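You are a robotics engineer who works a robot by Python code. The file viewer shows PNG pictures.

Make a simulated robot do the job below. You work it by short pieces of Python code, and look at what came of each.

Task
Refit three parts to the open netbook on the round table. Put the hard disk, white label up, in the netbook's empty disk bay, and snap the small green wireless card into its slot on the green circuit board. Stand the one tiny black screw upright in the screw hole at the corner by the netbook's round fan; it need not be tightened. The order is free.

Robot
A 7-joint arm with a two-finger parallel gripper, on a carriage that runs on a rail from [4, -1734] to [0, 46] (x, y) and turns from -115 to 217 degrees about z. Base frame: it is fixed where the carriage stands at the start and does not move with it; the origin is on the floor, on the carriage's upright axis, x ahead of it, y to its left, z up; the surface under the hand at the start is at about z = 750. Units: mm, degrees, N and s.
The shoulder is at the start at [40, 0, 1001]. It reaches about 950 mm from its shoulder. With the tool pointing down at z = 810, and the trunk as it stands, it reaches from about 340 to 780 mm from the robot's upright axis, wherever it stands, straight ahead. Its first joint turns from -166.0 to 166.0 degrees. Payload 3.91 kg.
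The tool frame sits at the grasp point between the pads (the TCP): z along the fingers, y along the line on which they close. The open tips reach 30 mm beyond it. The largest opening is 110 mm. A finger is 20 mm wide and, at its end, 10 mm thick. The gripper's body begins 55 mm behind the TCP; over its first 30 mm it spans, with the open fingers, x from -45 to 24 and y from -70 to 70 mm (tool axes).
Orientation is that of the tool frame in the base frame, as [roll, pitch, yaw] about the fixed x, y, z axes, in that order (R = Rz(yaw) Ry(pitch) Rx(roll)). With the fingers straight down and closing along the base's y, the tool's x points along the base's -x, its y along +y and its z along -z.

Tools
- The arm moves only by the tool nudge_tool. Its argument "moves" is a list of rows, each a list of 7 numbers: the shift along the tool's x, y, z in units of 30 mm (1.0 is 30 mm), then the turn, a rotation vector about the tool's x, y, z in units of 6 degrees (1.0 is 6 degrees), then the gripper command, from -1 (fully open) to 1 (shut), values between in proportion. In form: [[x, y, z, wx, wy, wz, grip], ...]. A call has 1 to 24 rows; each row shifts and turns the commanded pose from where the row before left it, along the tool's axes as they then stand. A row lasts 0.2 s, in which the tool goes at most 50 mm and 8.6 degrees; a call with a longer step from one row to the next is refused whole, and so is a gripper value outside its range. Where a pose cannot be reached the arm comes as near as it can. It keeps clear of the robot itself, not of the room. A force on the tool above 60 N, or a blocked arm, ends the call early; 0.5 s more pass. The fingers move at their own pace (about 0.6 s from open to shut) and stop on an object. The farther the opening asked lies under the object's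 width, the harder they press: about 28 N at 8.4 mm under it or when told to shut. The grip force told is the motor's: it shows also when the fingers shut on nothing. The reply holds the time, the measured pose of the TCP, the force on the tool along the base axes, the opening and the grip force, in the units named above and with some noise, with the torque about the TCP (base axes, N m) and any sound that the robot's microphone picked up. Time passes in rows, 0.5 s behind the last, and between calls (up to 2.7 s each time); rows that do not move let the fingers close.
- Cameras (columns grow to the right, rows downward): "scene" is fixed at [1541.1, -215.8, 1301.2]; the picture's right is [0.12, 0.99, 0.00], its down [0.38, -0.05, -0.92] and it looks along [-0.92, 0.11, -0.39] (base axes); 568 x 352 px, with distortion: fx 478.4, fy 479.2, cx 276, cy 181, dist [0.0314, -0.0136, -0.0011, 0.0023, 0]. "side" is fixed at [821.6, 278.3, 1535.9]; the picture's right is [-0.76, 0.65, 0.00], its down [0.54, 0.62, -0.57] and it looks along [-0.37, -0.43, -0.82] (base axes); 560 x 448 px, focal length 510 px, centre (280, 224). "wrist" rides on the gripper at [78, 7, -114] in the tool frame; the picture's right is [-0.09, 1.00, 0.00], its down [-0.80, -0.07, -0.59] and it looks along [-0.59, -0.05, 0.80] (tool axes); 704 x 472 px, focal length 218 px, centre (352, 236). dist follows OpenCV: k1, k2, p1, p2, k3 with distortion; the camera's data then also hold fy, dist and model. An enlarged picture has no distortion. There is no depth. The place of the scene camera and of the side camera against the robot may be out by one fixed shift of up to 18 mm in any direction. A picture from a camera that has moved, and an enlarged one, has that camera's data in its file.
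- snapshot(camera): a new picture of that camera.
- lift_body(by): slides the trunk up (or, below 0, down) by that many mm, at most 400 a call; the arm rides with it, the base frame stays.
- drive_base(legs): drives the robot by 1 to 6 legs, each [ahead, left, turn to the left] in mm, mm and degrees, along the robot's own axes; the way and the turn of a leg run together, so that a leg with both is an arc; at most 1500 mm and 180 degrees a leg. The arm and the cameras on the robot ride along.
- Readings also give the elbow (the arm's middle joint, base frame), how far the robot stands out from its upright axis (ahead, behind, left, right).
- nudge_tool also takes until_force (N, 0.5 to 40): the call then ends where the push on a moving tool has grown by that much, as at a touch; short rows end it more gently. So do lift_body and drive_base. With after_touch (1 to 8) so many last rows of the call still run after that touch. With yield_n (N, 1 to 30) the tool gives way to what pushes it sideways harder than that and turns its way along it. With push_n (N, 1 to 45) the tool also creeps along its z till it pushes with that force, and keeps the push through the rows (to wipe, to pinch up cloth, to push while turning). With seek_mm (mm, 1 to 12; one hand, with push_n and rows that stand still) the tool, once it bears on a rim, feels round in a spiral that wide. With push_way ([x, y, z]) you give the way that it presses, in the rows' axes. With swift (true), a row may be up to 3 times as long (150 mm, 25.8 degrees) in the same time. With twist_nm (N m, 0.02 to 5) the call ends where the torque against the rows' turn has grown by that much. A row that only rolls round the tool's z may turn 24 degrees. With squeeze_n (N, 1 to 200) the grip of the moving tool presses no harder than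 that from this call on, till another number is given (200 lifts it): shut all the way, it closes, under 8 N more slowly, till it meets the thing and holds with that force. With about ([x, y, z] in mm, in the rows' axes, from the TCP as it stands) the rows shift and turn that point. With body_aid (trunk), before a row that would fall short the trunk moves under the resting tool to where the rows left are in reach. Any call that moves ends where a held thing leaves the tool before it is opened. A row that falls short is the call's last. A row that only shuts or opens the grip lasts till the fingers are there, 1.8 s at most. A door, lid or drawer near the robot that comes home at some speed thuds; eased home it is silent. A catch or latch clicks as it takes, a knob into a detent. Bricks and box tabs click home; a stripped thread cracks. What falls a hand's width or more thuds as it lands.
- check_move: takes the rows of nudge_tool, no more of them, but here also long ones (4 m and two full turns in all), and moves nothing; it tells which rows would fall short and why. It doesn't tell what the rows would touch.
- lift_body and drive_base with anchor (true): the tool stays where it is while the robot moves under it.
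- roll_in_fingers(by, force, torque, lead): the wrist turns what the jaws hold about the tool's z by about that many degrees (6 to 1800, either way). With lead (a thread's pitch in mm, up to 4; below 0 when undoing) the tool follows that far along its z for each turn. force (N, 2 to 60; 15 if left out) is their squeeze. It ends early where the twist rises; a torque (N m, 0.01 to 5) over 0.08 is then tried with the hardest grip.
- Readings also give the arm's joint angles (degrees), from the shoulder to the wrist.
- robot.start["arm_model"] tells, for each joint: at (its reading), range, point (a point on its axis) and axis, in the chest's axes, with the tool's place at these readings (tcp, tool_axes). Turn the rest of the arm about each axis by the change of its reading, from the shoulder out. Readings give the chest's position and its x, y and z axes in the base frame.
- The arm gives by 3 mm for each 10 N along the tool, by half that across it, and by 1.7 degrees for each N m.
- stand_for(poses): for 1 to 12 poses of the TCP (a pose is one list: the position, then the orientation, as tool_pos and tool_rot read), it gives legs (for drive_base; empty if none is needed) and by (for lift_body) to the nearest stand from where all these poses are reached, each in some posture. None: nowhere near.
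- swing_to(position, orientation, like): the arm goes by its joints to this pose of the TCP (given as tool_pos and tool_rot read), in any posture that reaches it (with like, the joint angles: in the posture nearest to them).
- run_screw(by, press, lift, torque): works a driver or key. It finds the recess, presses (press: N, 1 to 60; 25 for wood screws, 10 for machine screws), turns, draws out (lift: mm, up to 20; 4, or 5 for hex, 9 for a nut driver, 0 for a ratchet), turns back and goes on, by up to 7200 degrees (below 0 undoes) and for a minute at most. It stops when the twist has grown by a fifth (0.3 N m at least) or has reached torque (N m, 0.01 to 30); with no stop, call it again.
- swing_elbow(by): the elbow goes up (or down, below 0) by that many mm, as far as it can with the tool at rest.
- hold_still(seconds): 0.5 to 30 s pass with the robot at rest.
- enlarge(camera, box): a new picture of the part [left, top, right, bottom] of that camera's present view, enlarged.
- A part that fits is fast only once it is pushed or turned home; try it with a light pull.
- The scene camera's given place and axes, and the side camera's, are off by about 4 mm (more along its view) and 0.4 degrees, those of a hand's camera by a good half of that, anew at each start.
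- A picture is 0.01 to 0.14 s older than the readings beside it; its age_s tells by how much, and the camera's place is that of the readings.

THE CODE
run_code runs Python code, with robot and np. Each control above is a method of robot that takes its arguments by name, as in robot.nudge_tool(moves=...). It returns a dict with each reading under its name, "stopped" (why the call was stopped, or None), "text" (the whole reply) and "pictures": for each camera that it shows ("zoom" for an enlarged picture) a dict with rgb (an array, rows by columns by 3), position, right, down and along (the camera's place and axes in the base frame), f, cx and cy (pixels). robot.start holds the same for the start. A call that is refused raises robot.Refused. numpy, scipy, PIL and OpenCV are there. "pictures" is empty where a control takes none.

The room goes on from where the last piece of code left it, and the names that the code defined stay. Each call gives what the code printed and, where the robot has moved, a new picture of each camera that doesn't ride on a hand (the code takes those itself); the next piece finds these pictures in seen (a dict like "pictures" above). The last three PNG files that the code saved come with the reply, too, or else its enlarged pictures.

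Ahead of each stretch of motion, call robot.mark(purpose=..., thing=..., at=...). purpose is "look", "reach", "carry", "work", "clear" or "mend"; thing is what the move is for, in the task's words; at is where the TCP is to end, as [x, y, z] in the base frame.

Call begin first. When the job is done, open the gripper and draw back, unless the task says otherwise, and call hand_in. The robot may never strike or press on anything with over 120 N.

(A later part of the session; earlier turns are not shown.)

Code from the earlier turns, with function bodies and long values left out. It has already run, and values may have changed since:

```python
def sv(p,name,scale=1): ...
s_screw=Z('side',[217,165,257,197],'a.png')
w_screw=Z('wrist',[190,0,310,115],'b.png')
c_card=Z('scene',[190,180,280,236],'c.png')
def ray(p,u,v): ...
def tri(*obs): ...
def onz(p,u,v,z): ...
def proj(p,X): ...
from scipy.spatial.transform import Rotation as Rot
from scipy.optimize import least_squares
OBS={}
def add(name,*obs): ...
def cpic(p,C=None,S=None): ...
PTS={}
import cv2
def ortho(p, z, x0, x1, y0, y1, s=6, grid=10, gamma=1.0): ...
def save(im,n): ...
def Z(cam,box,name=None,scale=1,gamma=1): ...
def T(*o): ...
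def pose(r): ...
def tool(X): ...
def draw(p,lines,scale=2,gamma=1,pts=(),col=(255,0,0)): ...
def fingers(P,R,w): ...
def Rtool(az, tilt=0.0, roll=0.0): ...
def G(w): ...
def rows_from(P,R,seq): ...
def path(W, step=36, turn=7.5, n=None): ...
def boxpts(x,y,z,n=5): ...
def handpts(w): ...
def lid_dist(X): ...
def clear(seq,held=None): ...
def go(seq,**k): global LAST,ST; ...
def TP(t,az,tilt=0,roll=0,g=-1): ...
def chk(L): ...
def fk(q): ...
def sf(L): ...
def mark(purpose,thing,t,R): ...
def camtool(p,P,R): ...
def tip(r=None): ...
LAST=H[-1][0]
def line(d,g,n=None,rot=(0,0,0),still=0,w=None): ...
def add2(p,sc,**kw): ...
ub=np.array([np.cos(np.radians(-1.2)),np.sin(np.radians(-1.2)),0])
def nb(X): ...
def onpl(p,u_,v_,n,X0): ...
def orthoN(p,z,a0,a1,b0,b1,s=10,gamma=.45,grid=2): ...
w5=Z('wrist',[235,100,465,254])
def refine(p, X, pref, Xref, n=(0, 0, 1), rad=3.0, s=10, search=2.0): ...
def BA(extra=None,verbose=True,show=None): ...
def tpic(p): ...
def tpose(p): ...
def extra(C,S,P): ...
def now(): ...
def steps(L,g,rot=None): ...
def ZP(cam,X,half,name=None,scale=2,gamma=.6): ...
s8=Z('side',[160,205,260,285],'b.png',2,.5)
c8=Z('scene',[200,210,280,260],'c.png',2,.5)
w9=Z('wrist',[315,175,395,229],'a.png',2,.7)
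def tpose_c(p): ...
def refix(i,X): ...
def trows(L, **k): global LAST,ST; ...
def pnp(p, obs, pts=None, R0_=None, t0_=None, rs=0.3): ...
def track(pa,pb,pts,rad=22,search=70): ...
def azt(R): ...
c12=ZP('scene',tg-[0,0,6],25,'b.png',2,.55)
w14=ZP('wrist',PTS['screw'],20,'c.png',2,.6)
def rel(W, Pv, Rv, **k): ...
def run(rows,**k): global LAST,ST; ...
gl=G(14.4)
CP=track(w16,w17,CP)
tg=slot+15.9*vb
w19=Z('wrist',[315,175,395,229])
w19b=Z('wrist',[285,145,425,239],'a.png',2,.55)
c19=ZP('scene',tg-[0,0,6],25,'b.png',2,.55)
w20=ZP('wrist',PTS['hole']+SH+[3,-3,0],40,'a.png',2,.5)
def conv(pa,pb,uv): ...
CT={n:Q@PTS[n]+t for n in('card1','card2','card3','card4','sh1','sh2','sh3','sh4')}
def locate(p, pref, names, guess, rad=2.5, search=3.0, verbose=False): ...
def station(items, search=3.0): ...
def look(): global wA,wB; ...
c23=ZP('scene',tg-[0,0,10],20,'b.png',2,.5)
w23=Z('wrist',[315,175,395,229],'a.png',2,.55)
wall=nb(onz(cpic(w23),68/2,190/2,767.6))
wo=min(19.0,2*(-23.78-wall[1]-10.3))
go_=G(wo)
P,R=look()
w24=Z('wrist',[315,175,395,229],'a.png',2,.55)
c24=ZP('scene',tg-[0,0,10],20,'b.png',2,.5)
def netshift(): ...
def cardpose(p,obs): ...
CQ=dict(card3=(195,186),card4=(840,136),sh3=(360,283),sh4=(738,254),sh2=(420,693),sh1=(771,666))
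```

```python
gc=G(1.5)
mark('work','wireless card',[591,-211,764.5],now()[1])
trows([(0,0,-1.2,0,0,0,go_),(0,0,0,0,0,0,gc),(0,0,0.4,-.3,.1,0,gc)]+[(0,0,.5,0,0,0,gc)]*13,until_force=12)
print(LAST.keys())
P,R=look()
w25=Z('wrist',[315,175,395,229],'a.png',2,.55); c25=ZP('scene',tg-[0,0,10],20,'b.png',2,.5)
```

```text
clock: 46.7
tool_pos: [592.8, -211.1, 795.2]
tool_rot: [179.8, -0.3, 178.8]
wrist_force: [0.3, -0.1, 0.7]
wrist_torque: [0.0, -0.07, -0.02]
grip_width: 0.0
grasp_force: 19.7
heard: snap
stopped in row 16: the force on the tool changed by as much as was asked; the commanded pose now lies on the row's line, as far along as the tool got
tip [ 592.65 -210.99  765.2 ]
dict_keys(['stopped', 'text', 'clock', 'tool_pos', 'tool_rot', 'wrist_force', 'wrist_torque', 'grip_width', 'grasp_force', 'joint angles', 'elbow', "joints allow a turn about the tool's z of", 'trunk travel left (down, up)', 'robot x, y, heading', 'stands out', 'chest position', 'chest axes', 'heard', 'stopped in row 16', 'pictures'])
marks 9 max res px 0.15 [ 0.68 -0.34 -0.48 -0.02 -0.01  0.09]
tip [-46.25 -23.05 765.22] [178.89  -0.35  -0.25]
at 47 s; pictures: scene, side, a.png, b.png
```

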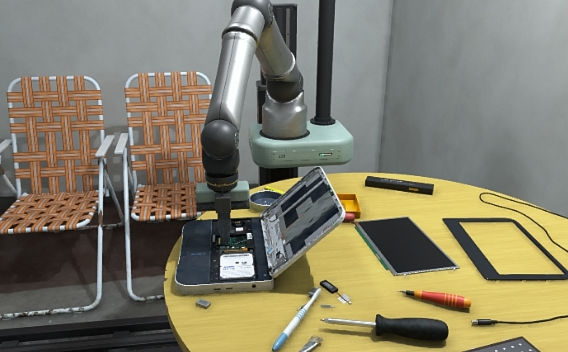

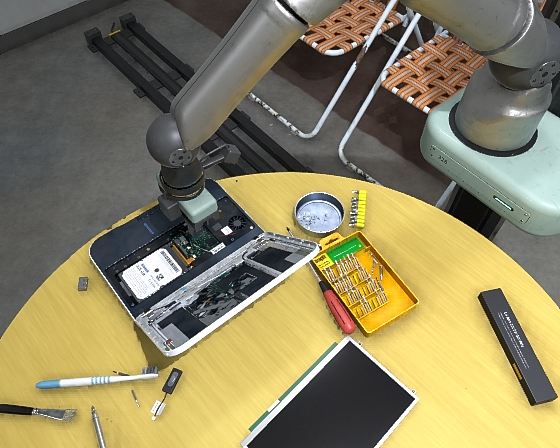

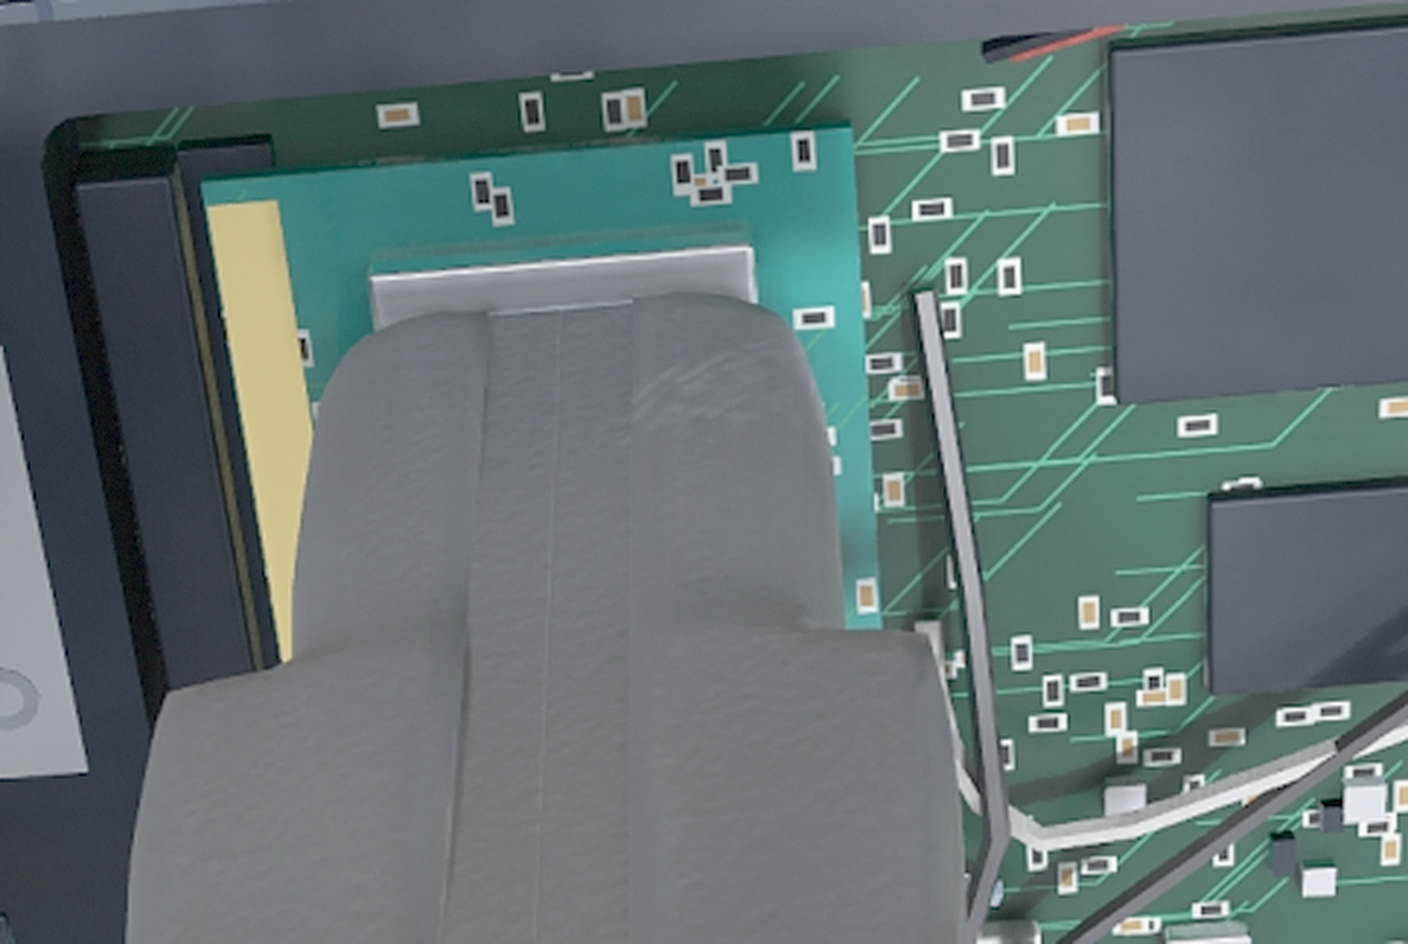

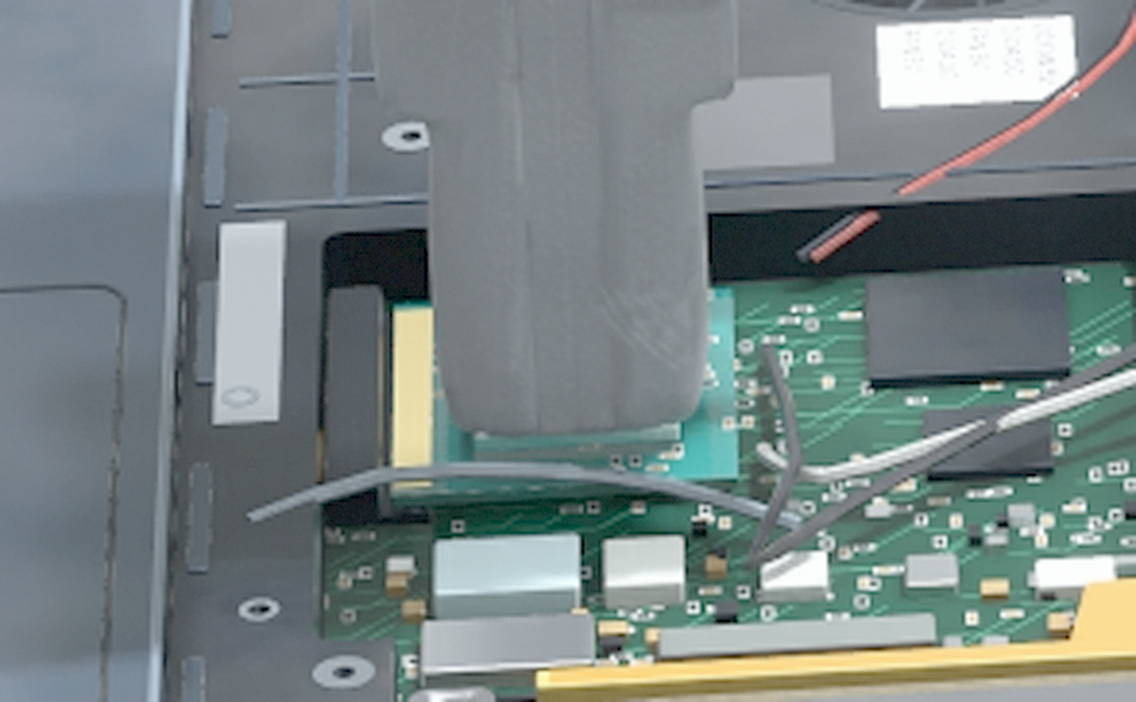

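```python
CQ=dict(card3=(201,183),card4=(851,128),sh3=(370,279),sh4=(753,245)); cardpose(w25,CQ)
trows([(0,0,.7,0,0,0,gc)]+[(0,.55,0,0,0,0,gc)]*4+[(0,0,0,0,0,0,gc)]*2)
P,R=look()
w26=Z('wrist',[315,175,395,229],'a.png',2,.55); c26=ZP('scene',tg-[0,0,10],20,'b.png',2,.5)
print(track(w25,w26,dict(card_smd=(492,198),card_smd2=(712,178),board_smd=(397,115),board_smd2=(983,99))))
print(track(c25,c26,dict(cardcorner=(736,477),gold=(398,312),ring=(258,608))))
```

```text
card [-46.89 -24.07 763.11] [-0.21 -0.04 -1.5 ] 1.1 [array([-31.89, -37.44, 763.17]), array([-61.89, -37.42, 763.2 ])]
clock: 48.2
tool_pos: [592.0, -209.7, 796.0]
tool_rot: [179.9, -0.2, 178.8]
wrist_force: [0.7, -1.6, 2.4]
mean force: [-0.08, -1.54, 2.89]
wrist_torque: [-0.05, 0.0, 0.0]
grip_width: 0.0
grasp_force: 19.7
tip [ 591.9  -209.65  766.  ]
marks 9 max res px 0.15 [-0.39  0.39 -0.59  0.    0.    0.06]
tip [-46.73 -22.23 765.24] [178.85  -0.26  -0.12]
{'card_smd': (473, 211), 'card_smd2': (693, 191), 'board_smd': (379, 128), 'board_smd2': (964, 112)}
{'cardcorner': (736, 477), 'gold': (398, 312), 'ring': (258, 608)}
at 48 s; pictures: scene, side, a.png, b.png
```

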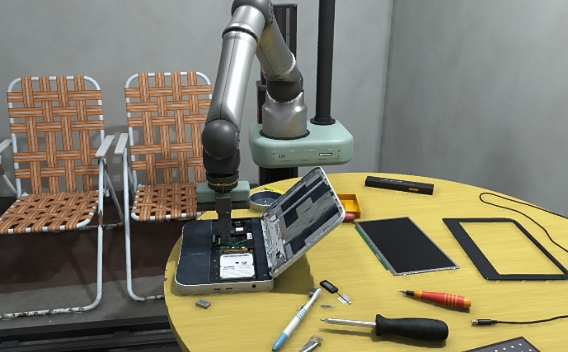

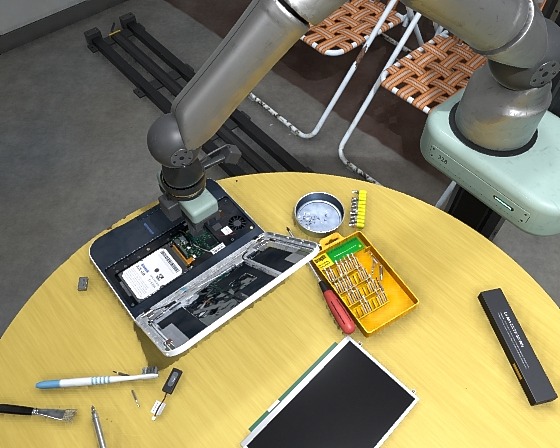

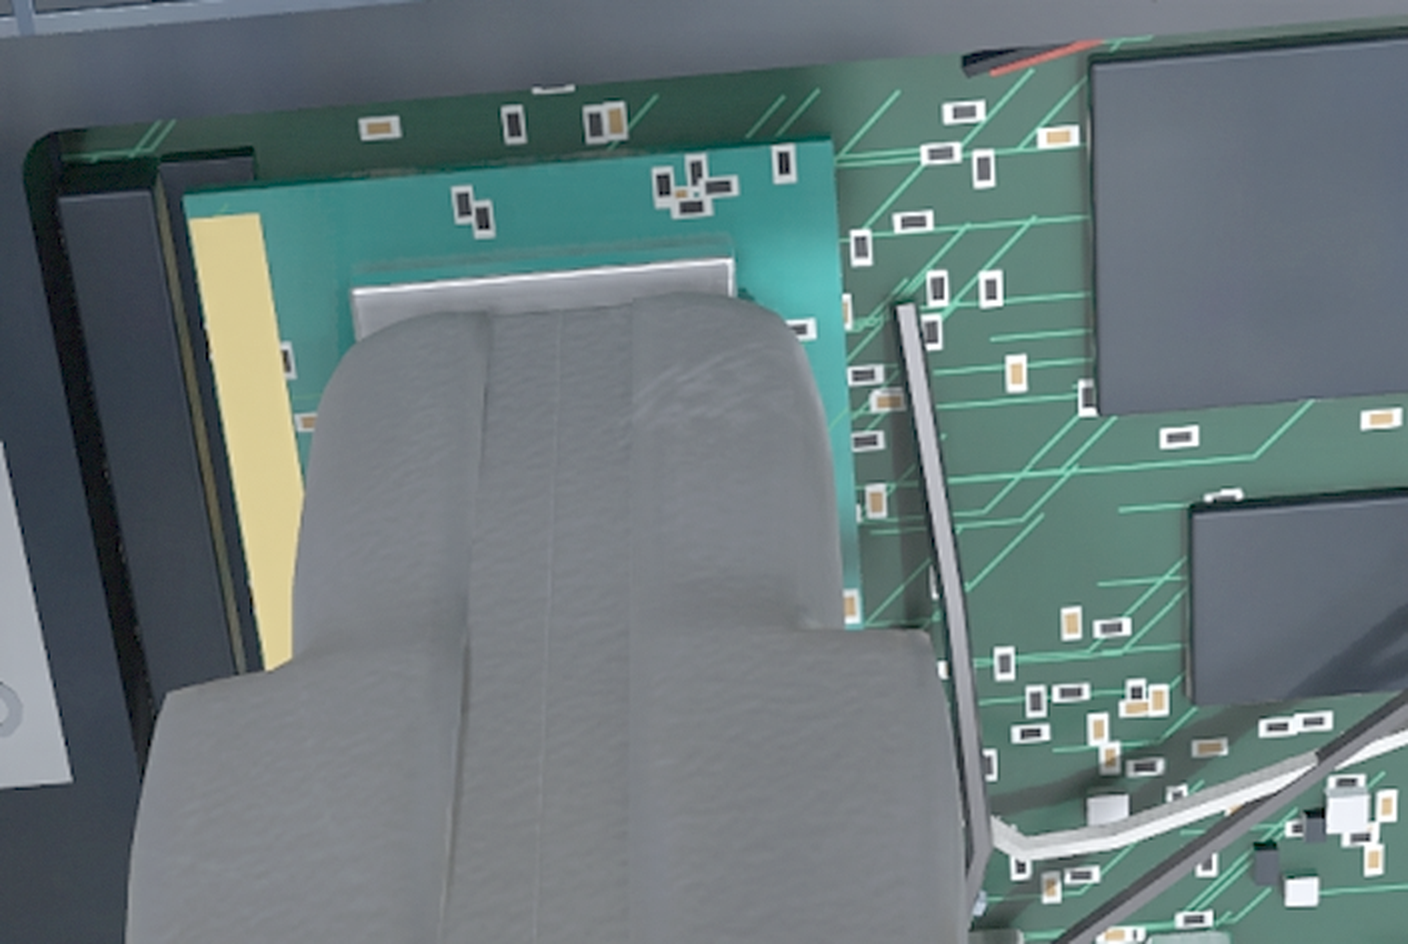

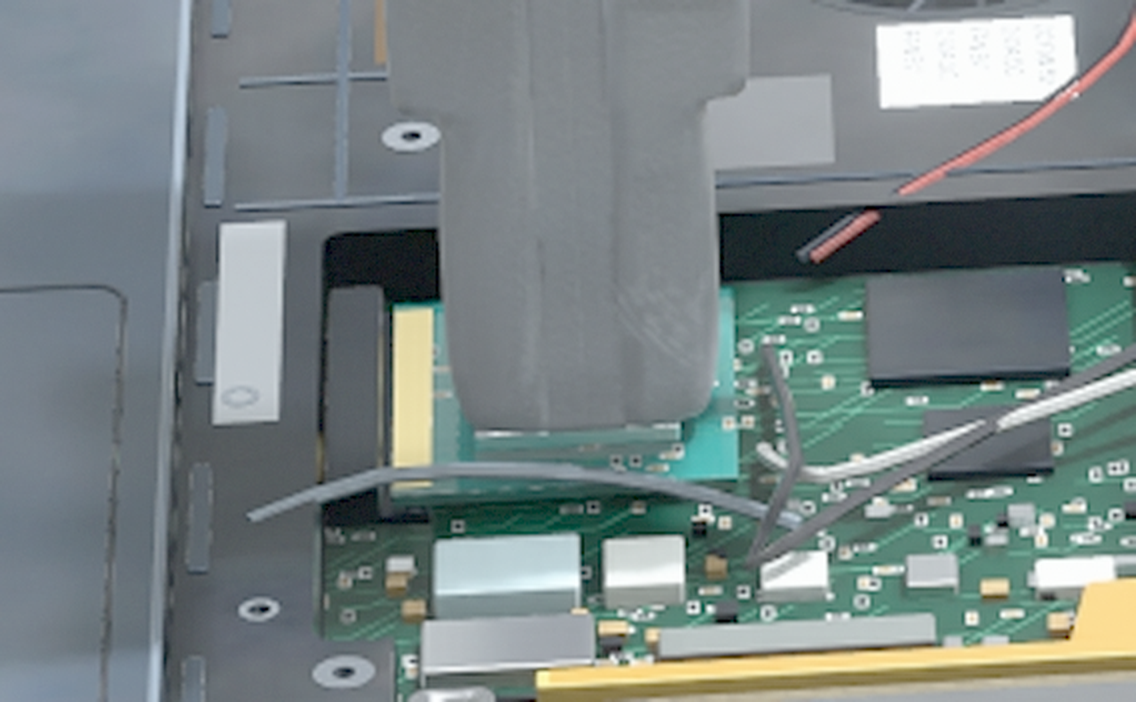

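```python
w27=ZP('wrist',PTS['Nhole'],14,'a.png',1.5,1.2)
s27=ZP('side',PTS['Nhole'],14,'b.png',2,.55)
c27=ZP('scene',PTS['Nhole']+[0,5,0],13,'c.png',2,.5)
H=PTS['Nhole']; print(H,nb(H))
for nm,uv in[('ring l',(737,372)),('ring r',(915,325)),('hole l',(794,358)),('hole r',(858,342)),('hole t',(830,310)),('hole b',(822,393))]: print(nm,nb(onz(cpic(w20),uv[0]/2,uv[1]/2,H[2]))-nb(H))
for z in(767.5,770.5,772.2):
    print(z,[(nb(onz(cpic(w20),uv[0]/2,uv[1]/2,z))-nb(H))[:2] for uv in[(700,104),(700,128),(1104,280),(1068,280),(1038,280),(1000,700),(1045,700)]])
print(PTS['power'])
S=PTS['screw']; print(S)
for uv in[(647,447),(777,470),(700,402),(728,517)]: print(onz(cpic(w14),uv[0]/2,uv[1]/2,753.2)-S)
for z in (748.3,748.8,749.3): print(z,onz(cpic(w14),751/2,398/2,z)-S, onz(cpic(s_screw),277.5,240,z)-S)
```

```text
[ 510.72 -152.7   767.54] [-128.88   32.92  767.54]
ring l [ 0.26 -2.68  0.  ]
ring r [-0.42  2.73  0.  ]
hole l [ 0.07 -0.94  0.  ]
hole r [-0.15  1.01  0.  ]
hole t [-1.02  0.03  0.  ]
hole b [1.02 0.06 0.  ]
767.5 [array([-6.31, -4.6 ]), array([-5.75, -4.53]), array([-1.  ,  8.45]), array([-1.1 ,  7.33]), array([-1.18,  6.4 ]), array([9.52, 6.99]), array([9.65, 8.46])]
770.5 [array([-6.12, -5.4 ]), array([-5.56, -5.33]), array([-0.91,  7.39]), array([-1.01,  6.3 ]), array([-1.09,  5.38]), array([9.4 , 5.96]), array([9.53, 7.41])]
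772.2 [array([-6.01, -5.85]), array([-5.46, -5.79]), array([-0.86,  6.79]), array([-0.96,  5.71]), array([-1.04,  4.81]), array([9.34, 5.38]), array([9.46, 6.81])]
[ 748.55 -137.62  772.06]
[ 457.6  -266.5   753.77]
[-0.55 -1.91 -0.57]
[ 0.61  1.93 -0.57]
[-1.94  0.23 -0.57]
[ 2.1  -0.11 -0.57]
748.3 [ 0.42 -0.31 -5.47] [-0.38 -0.66 -5.47]
748.8 [ 0.18 -0.09 -4.97] [-0.15 -0.31 -4.97]
749.3 [-0.06  0.13 -4.47] [ 0.08  0.04 -4.47]
at 48 s; pictures: a.png, b.png, c.png
```

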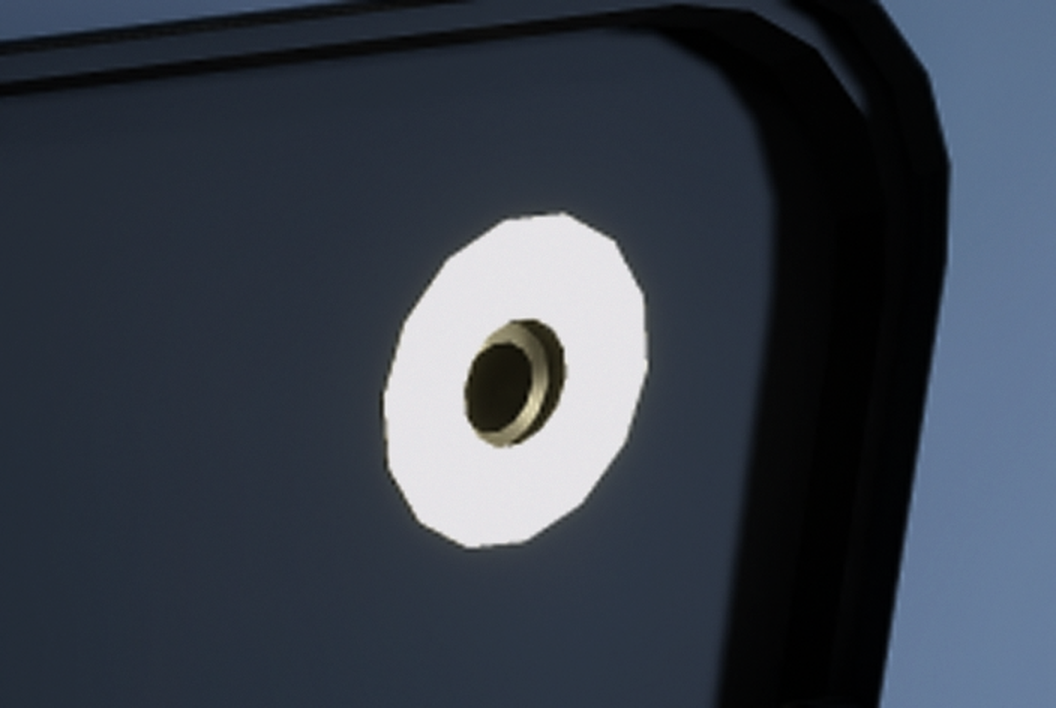

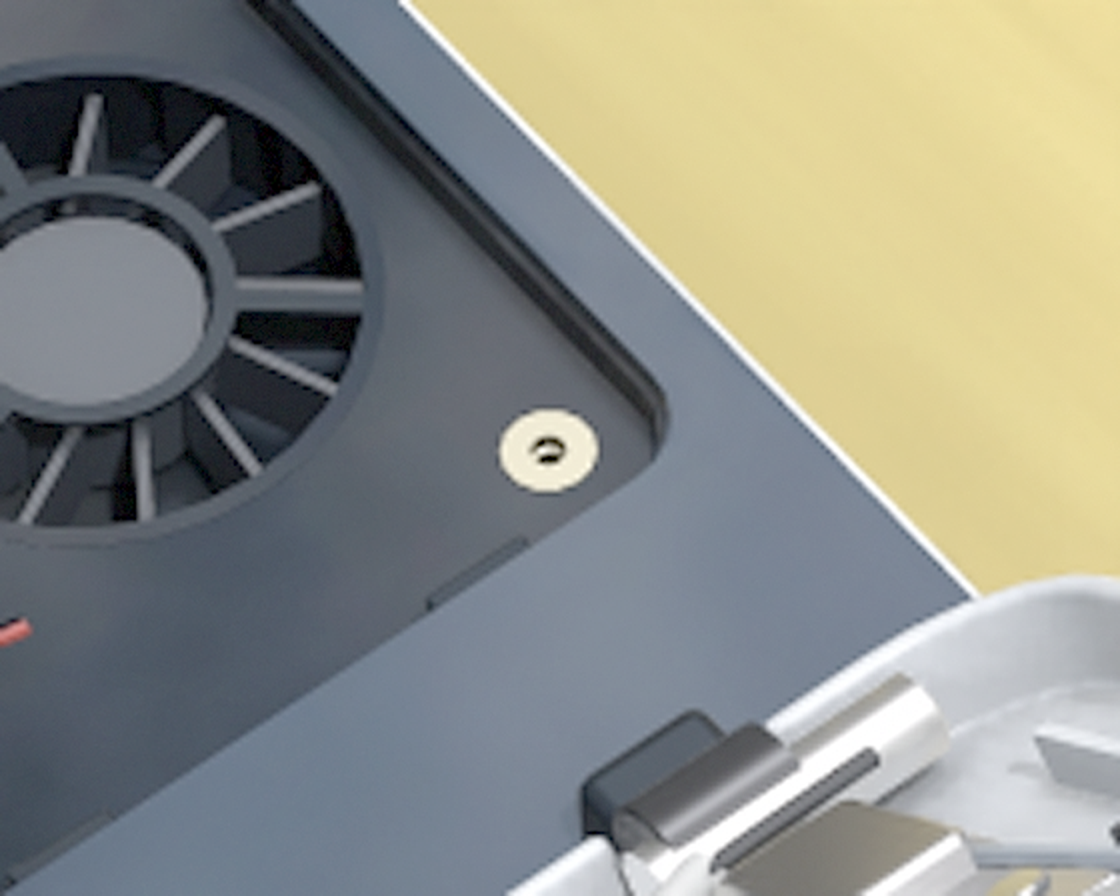

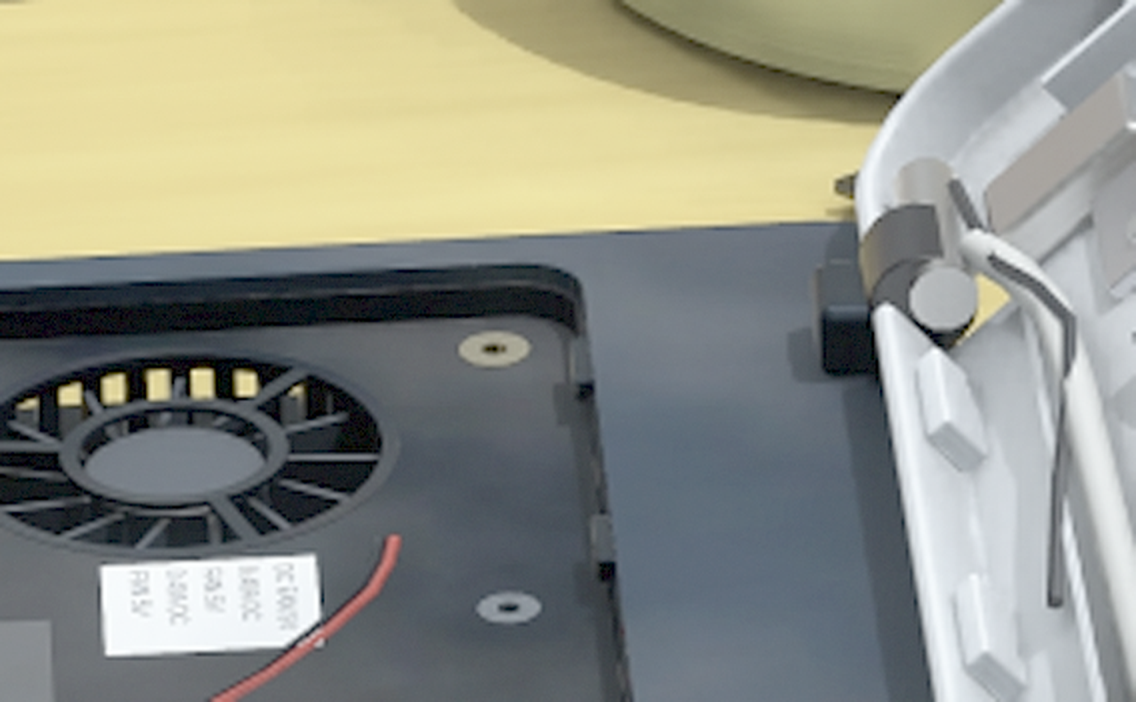

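```python
Hc=onz(cpic(c27),494/2,348.5/2,H[2]); Hs=onz(cpic(s27),549/2,450/2,H[2]); print(Hc-H,Hs-H)
for p,Hh,L in[(c27,Hc,[(300,276),(300,300),(300,325)]),(s27,Hs,[(467,190),(452,190),(438,190)])]:
    for uv,a in zip(L,(-6.05,-5.55,-5.55)): print(p['cam'],onpl(p,uv[0]/2,uv[1]/2,ub,Hh+a*ub)-Hh)
print('b rim',[(z,(nb(onz(cpic(s27),300/2,695/2,z))-nb(Hs))[1].round(2),(nb(onz(cpic(w20),1045/2,700/2,z))-nb(H))[1].round(2)) for z in(771.5,772,772.5)])
print('edge',[onz(cpic(s_screw),a,b,748.6)-S for a,b in[(0,216),(100,193),(200,174),(300,157),(440,137)]])
P5,R5=tpose_c(w5); dtop=np.mean([PTS[n] for n in('gd1','gd4')],0); print('disk: lowest finger point under TCP at touch',(P5[2]-dtop[2])+(773.6-766.83), azt(R5))
P,R=tpose_c(wA); print(P+30*R[:,2],tip())
```

```text
[0.13 0.41 0.  ] [ 0.11  0.33 -0.  ]
scene [ -6.35 -14.4    3.99]
scene [ -5.85 -14.48   2.18]
scene [ -5.86 -14.55   0.03]
side [ -6.37 -15.15   3.31]
side [ -5.89 -15.94   2.9 ]
side [ -5.92 -17.37   1.35]
b rim [(771.5, np.float64(6.63), np.float64(7.05)), (772, np.float64(6.91), np.float64(6.88)), (772.5, np.float64(7.2), np.float64(6.7))]
edge [array([ 26.92, -29.31,  -5.17]), array([ 13.61, -23.54,  -5.17]), array([  0.69, -17.16,  -5.17]), array([-12.05, -10.46,  -5.17]), array([-29.54,  -0.48,  -5.17])]
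disk: lowest finger point under TCP at touch 31.119120244148462 [269.12  20.89   0.16]
[ 591.7  -209.55  765.24] [ 591.9  -209.65  766.  ]
at 48 s; pictures: none, as the robot has not moved
```

```python
P=P+[.1,.3,0]
Rs=Rtool(178.8,0,-13); hv=S-7.7*Rs[:,0]; hv[2]=761.5; g3=G(3.0)
t0=P+30*R[:,2]
seq,rows=rel([g3,[t0[0]-5,t0[1]-2,786,178.8,0,-1.5,g3],[520,-245,796,178.8,0,-8,g3],[hv[0]+4,hv[1],782,178.8,0,-12.5,g3],[*hv,178.8,0,-13,g3]],P,R,step=24)
for r in rows: r[6]=g3
rows[0][6]=gc
mark('reach','black screw',[hv[0],hv[1],752.7],Rs)
run(rows+[[0,0,0,0,0,0,g3]])
w30=Z('wrist',[325,178,369,208],'a.png',2,.6); c30=ZP('scene',S+[0,0,6],12,'b.png',2,.6); s30=ZP('side',S+[4,0,4],14,'c.png',2,.6)
```

```text
clock: 50.6
tool_pos: [464.7, -274.6, 790.9]
tool_rot: [167.1, 0.1, 178.6]
wrist_force: [-0.3, 0.2, -0.1]
wrist_torque: [0.0, -0.01, 0.01]
grip_width: 2.0
grasp_force: 0.1
tip [ 464.91 -267.91  761.66]
at 51 s; pictures: scene, side, a.png, b.png, c.png
```

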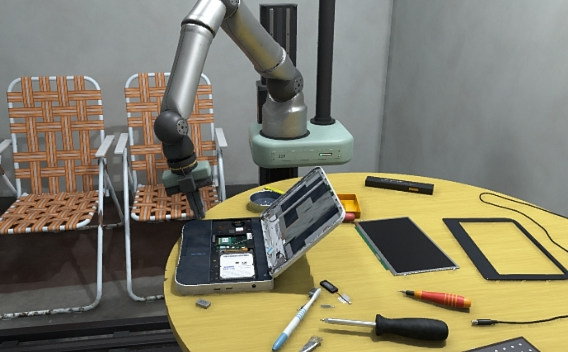

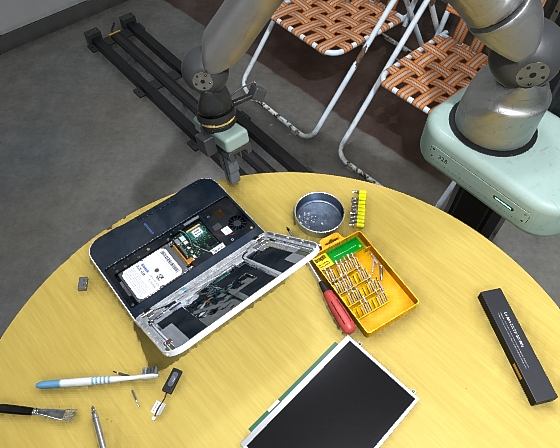

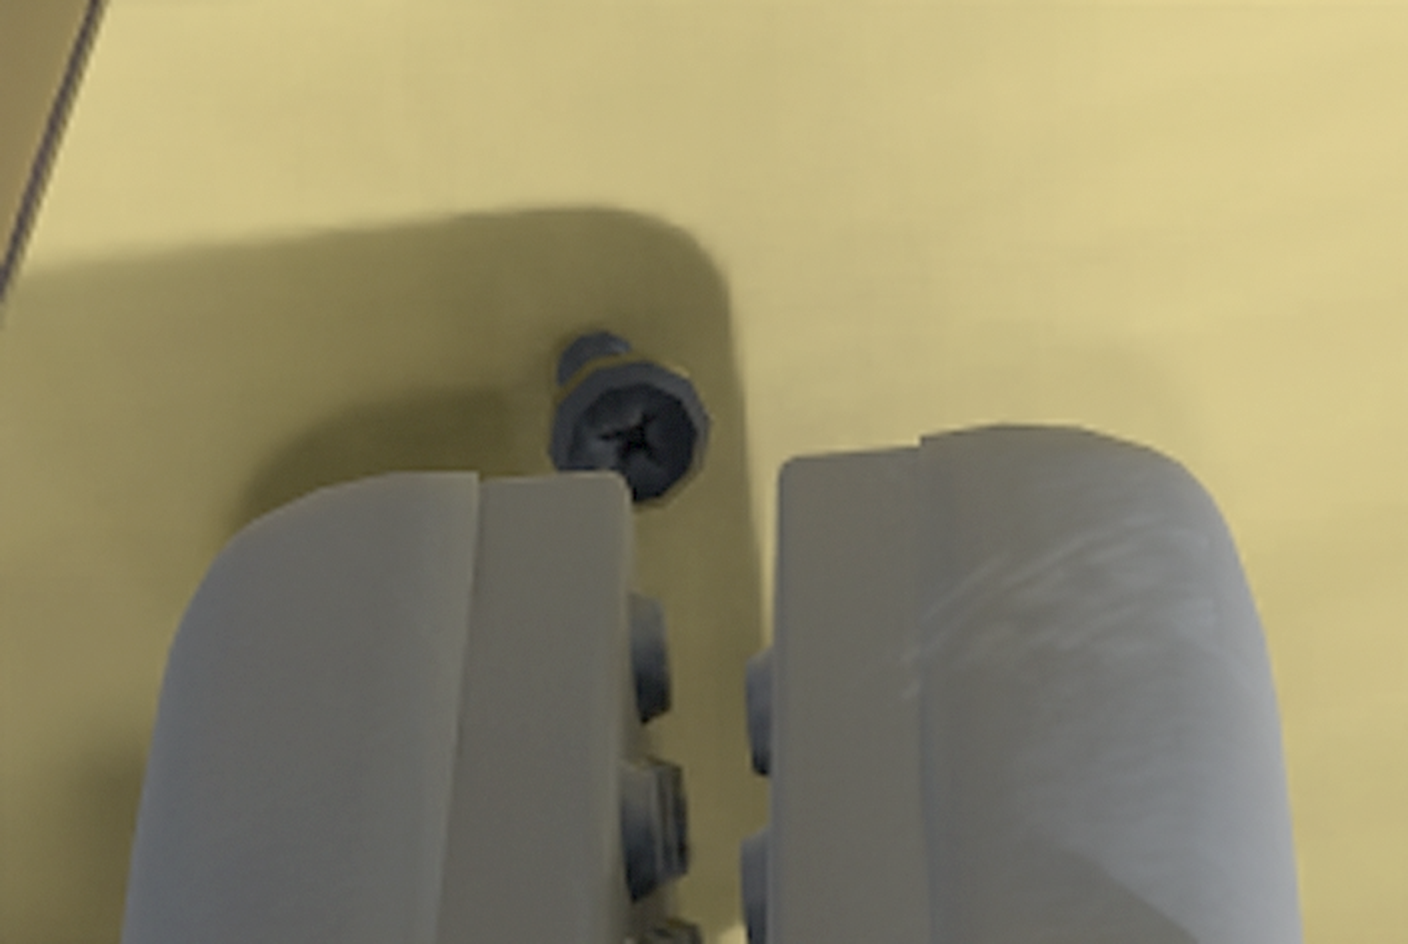

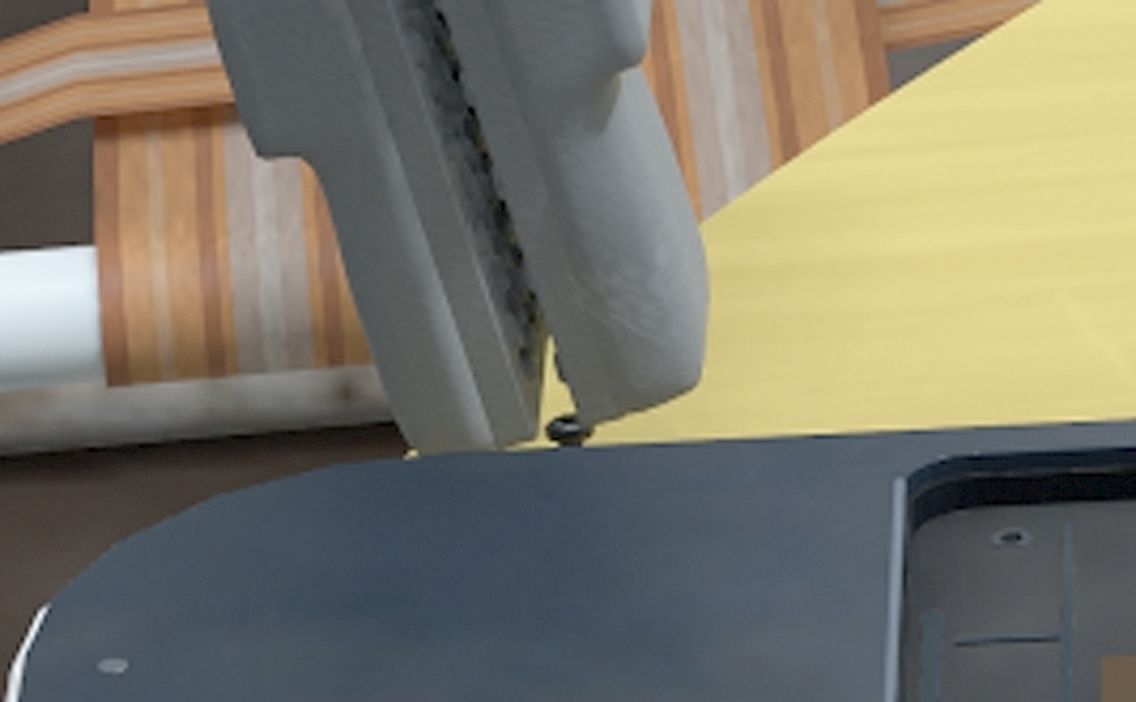

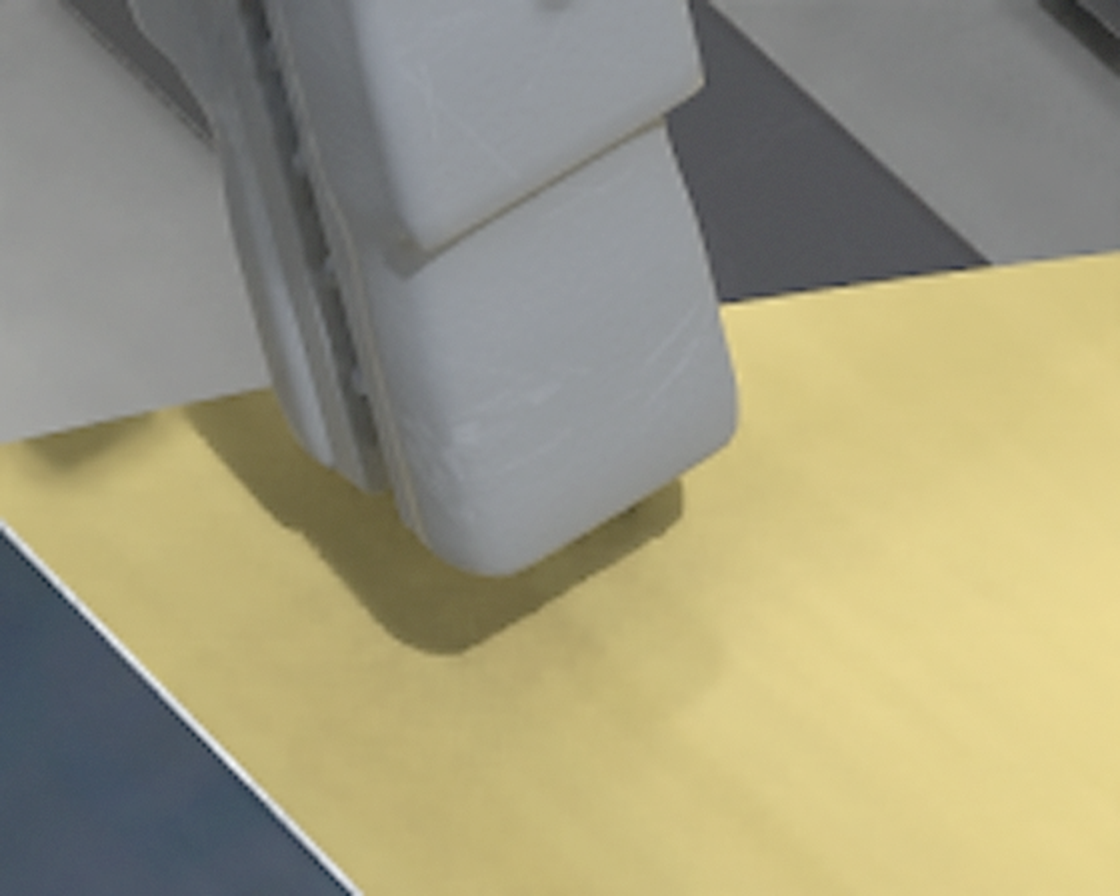

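```python
add2(w30,2,screw=(637,437)); add2(c30,2,screw=(568,422))
OBS['screw']=[o for o in OBS['screw'] if o[0] is not c_card and o[0] is not w_screw]
add('pL',(c30,535/2,437/2),(s30,385/2,489/2)); add('pR',(c30,585/2,427/2),(s30,406/2,525/2))
BA(extra,show=['screw','pL','pR','Nhole','card1','k1'])
S=PTS['screw']; P,R=tpose_c(w30); print(P+30*R[:,2],azt(R))
for n in('screw','pL','pR'): print(n,R.T@(PTS[n]-P))
P9,R9=tpose_c(w9); print('tipA',R9.T@(PTS['tipA']-P9))
P19,R19=tpose_c(w19b)
for uv,y in[((474,351),-8.75),((650,344),8.75)]: print(R19.T@(onpl(c19,uv[0]/2,uv[1]/2,R19[:,0],P19-9.5*R19[:,0])-P19))
for uv in[(535,437),(585,427)]: print(R.T@(onpl(c30,uv[0]/2,uv[1]/2,R[:,0],P-9.5*R[:,0])-P))
def circ(C,ax,r):
    ax=np.array(ax,float); e1=np.cross(ax,[0,1,0]);e1/=np.linalg.norm(e1);e2=np.cross(ax,e1); return [C+r*(np.cos(a)*e1+np.sin(a)*e2) for a in np.linspace(0,2*np.pi,40)]
def scr(top,ax,L=5.2): ax=np.array(ax,float); return [circ(top-d*ax,ax,r) for d,r in[(.5,2),(1.25,2),(L-.3,1),(L,.75)]]
ca=ZP('scene',S,5)
save(draw(w30,scr(S,[0,0,1]),3,.5,[S])[400:850,700:1200],'a.png'); save(draw(w14,scr(S,[0,0,1]),3,.5,[S])[480:850,880:1300],'b.png'); save(np.hstack([draw(s_screw,scr(S,[0,0,1]),6,.5,[S])[1150:1600,1450:1850],draw(ca,scr(S,[0,0,1]),2,.4,[S])[150:600,370:770]]),'c.png')
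```

```text
big he1 side None [-1.54  1.9 ]
  big hm2 scene None [ 0.   -1.56]
cost 109.17486739620271 {'side': array([-2.06, -0.77,  3.7 ,  0.18,  0.14, -0.25]), 'scene': array([ 2.19, -0.33,  8.09,  0.13, -0.03,  0.26]), 'wrist': array([ 2.59,  1.23, -1.51,  0.19,  0.04,  0.06]), 'common': array([-6.4 ,  1.15, -6.06])}
{0: array([-0.04,  0.5 ,  0.16, -0.06,  0.04, -0.12]), 1: array([ 0.34, -0.2 ,  0.56, -0.02,  0.06, -0.01]), 2: array([-0.05,  0.66,  0.76, -0.03, -0.01, -0.01]), 5: array([-0.44,  0.22,  0.85, -0.04, -0.04,  0.08]), 6: array([-1.04, -0.26, -0.78, -0.02,  0.14, -0.01]), 8: array([ 0.23, -0.22,  0.24,  0.11,  0.1 ,  0.03]), 9: array([-0.05, -0.38,  0.05, -0.02,  0.09,  0.14]), 13: array([ 0.4 , -0.36, -1.15,  0.01,  0.01, -0.01]), 18: array([-0.39, -0.04, -0.22,  0.01,  0.01, -0.08]), 24: array([ 0.41, -0.5 ,  0.12, -0.04, -0.04, -0.03])}
screw [ 457.5  -266.43  753.77]
pL [ 472.98 -268.35  760.5 ]
pR [ 474.3  -264.36  761.78]
Nhole [ 510.67 -152.6   767.53]
card1 [ 375.42 -159.38  749.74]
k1 [ 379.25 -159.36  749.65]
[ 464.61 -266.29  761.28] [178.86   0.17 -12.83]
screw [ 7.13 -1.94 37.24]
pL [-8.41 -2.02 30.37]
pR [-9.65  2.17 30.01]
tipA [ -9.1  -11.59  30.43]
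[-9.5  -8.4  29.76]
[-9.5   8.51 29.96]
[-9.5  -1.73 29.88]
[-9.5   2.24 30.12]
at 51 s; pictures: a.png, b.png, c.png
```

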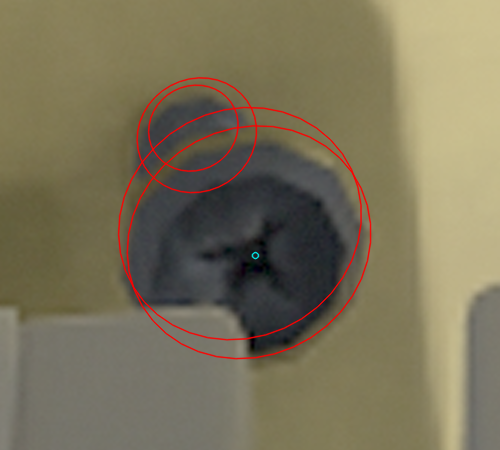

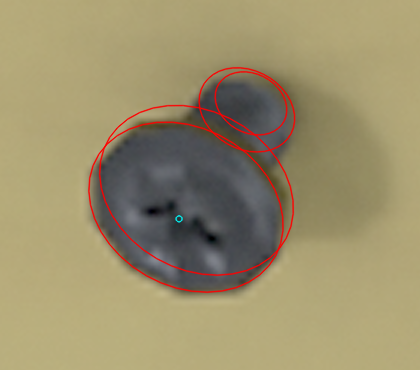

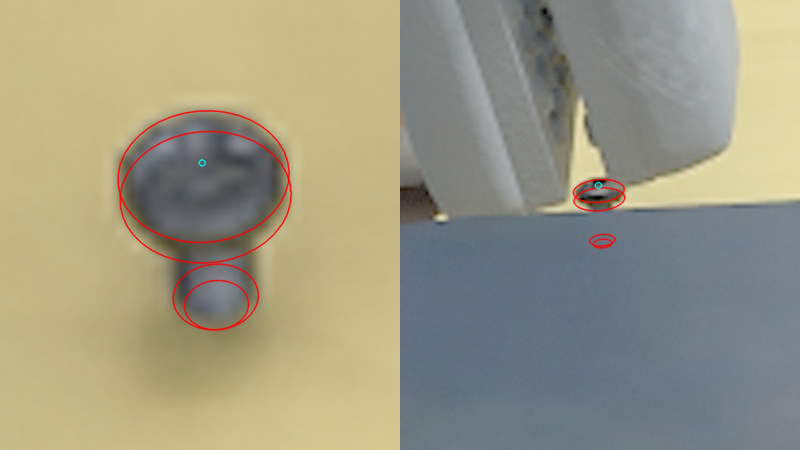

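```python
g9=G(9.0)
UP=R.T@np.array([0,0,1.]); TGT=np.array([7.6,0,29.43])
def head_uv(p,guess,half=115):
    im=cv2.resize(p['rgb'],None,fx=2,fy=2,interpolation=cv2.INTER_CUBIC); return im
def handpose(w,c,s,uvS,P_guess):
    # shift of the hand since w30: screw's ray in the wrist camera, and the hand's rail in the fixed cameras
    q=cpic(tpic(w)); o,d=ray(q,uvS[0]/2,uvS[1]/2); return o,d
P30,R30=P.copy(),R.copy()
RAIL=[np.array([-24,y,-63.]) for y in(-46,-25.5,25.5,46)]
cR0=ZP('scene',P+R@np.array([-24,0,-63.]),36); sR0=ZP('side',P+R@np.array([-24,10,-63.]),45)
def boxof(p,cam):
    b=robot.snapshot(camera=cam)['pictures'][cam]; return None
railX=P+R@np.array([-24,0,-63.]); railX2=P+R@np.array([-24,10,-63.])
trows([(-.15,-.4,1.5,0,0,0,g9),(-.15,-.5,2,0,0,0,g9),(-.15,-.4,1.6,0,0,0,g9),(0,-.18,.75,0,0,0,g9),(0,0,0,0,0,0,g9),(0,0,0,0,0,0,g9)])
def shift2(pa,pb,X,rad=22,search=60):
    A=cv2.resize(pa['rgb'],None,fx=4,fy=4,interpolation=cv2.INTER_CUBIC);B=cv2.resize(pb['rgb'],None,fx=4,fy=4,interpolation=cv2.INTER_CUBIC)
    a,b=np.round(proj(cpic(pa),X)*4).astype(int); rad*=4;search*=4;pad=rad+search
    A=cv2.copyMakeBorder(A,pad,pad,pad,pad,cv2.BORDER_REPLICATE);B=cv2.copyMakeBorder(B,pad,pad,pad,pad,cv2.BORDER_REPLICATE)
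    m=cv2.matchTemplate(B[b:b+2*pad,a:a+2*pad],A[b+search:b+search+2*rad,a+search:a+search+2*rad],cv2.TM_CCOEFF_NORMED);i,j=np.unravel_index(m.argmax(),m.shape)
    return proj(cpic(pa),X)+np.array([j-search,i-search])/4,m.max()
def railshift():
    c=ZP('scene',railX,36); s=ZP('side',railX2,45); out=[]
    for v_ in RAIL[2:]:
        X=P30+R30@v_; (a,m1),(b,m2)=shift2(cR0,c,X),shift2(sR0,s,X)
        A=np.zeros((3,3));bb=np.zeros(3)
        for p,uv in((c,a),(s,b)):
            o,d=ray(cpic(p),*uv);M=np.eye(3)-np.outer(d,d);A+=M;bb+=M@o
        out.append(np.linalg.solve(A,bb)-X); print('rail',out[-1],round(m1,2),round(m2,2))
    return np.mean(out,0)
def screw_in_tool(w,uvS,dz):
    o,d=ray(cpic(tpic(w)),uvS[0]/2,uvS[1]/2); h=S[2]-(P30[2]+dz); return o+d*(h-o@UP)/(d@UP)
D=railshift()
w31=Z('wrist',[325,178,369,208],'a.png',2,.6); c31=ZP('scene',S+[0,0,6],12,'b.png',2,.6); s31=ZP('side',S+[4,0,4],14,'c.png',2,.6)
uv=track(w30,w31,dict(s=(637,420)),rad=45,search=220)['s']; uv=(uv[0],uv[1]+17.5); print(uv)
C=screw_in_tool(w31,uv,D[2])-.55*UP; print('head centre in tool',C,'to go',C-TGT)
```

```text
clock: 51.9
tool_pos: [464.8, -273.1, 782.4]
tool_rot: [167.2, 0.1, 178.6]
wrist_force: [-0.2, -0.4, -1.1]
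mean force: [0.09, -0.18, -0.27]
wrist_torque: [0.03, 0.01, -0.01]
grip_width: 10.0
grasp_force: 0.0
tip [ 465.01 -266.46  753.15]
rail [ 1.02  0.24 -7.05] 0.94 0.85
rail [ 1.    0.2  -7.05] 0.91 0.89
(478, 500.5)
head centre in tool [ 9.55 -5.26 29.81] to go [ 1.95 -5.26  0.38]
at 52 s; pictures: scene, side, a.png, b.png, c.png
```

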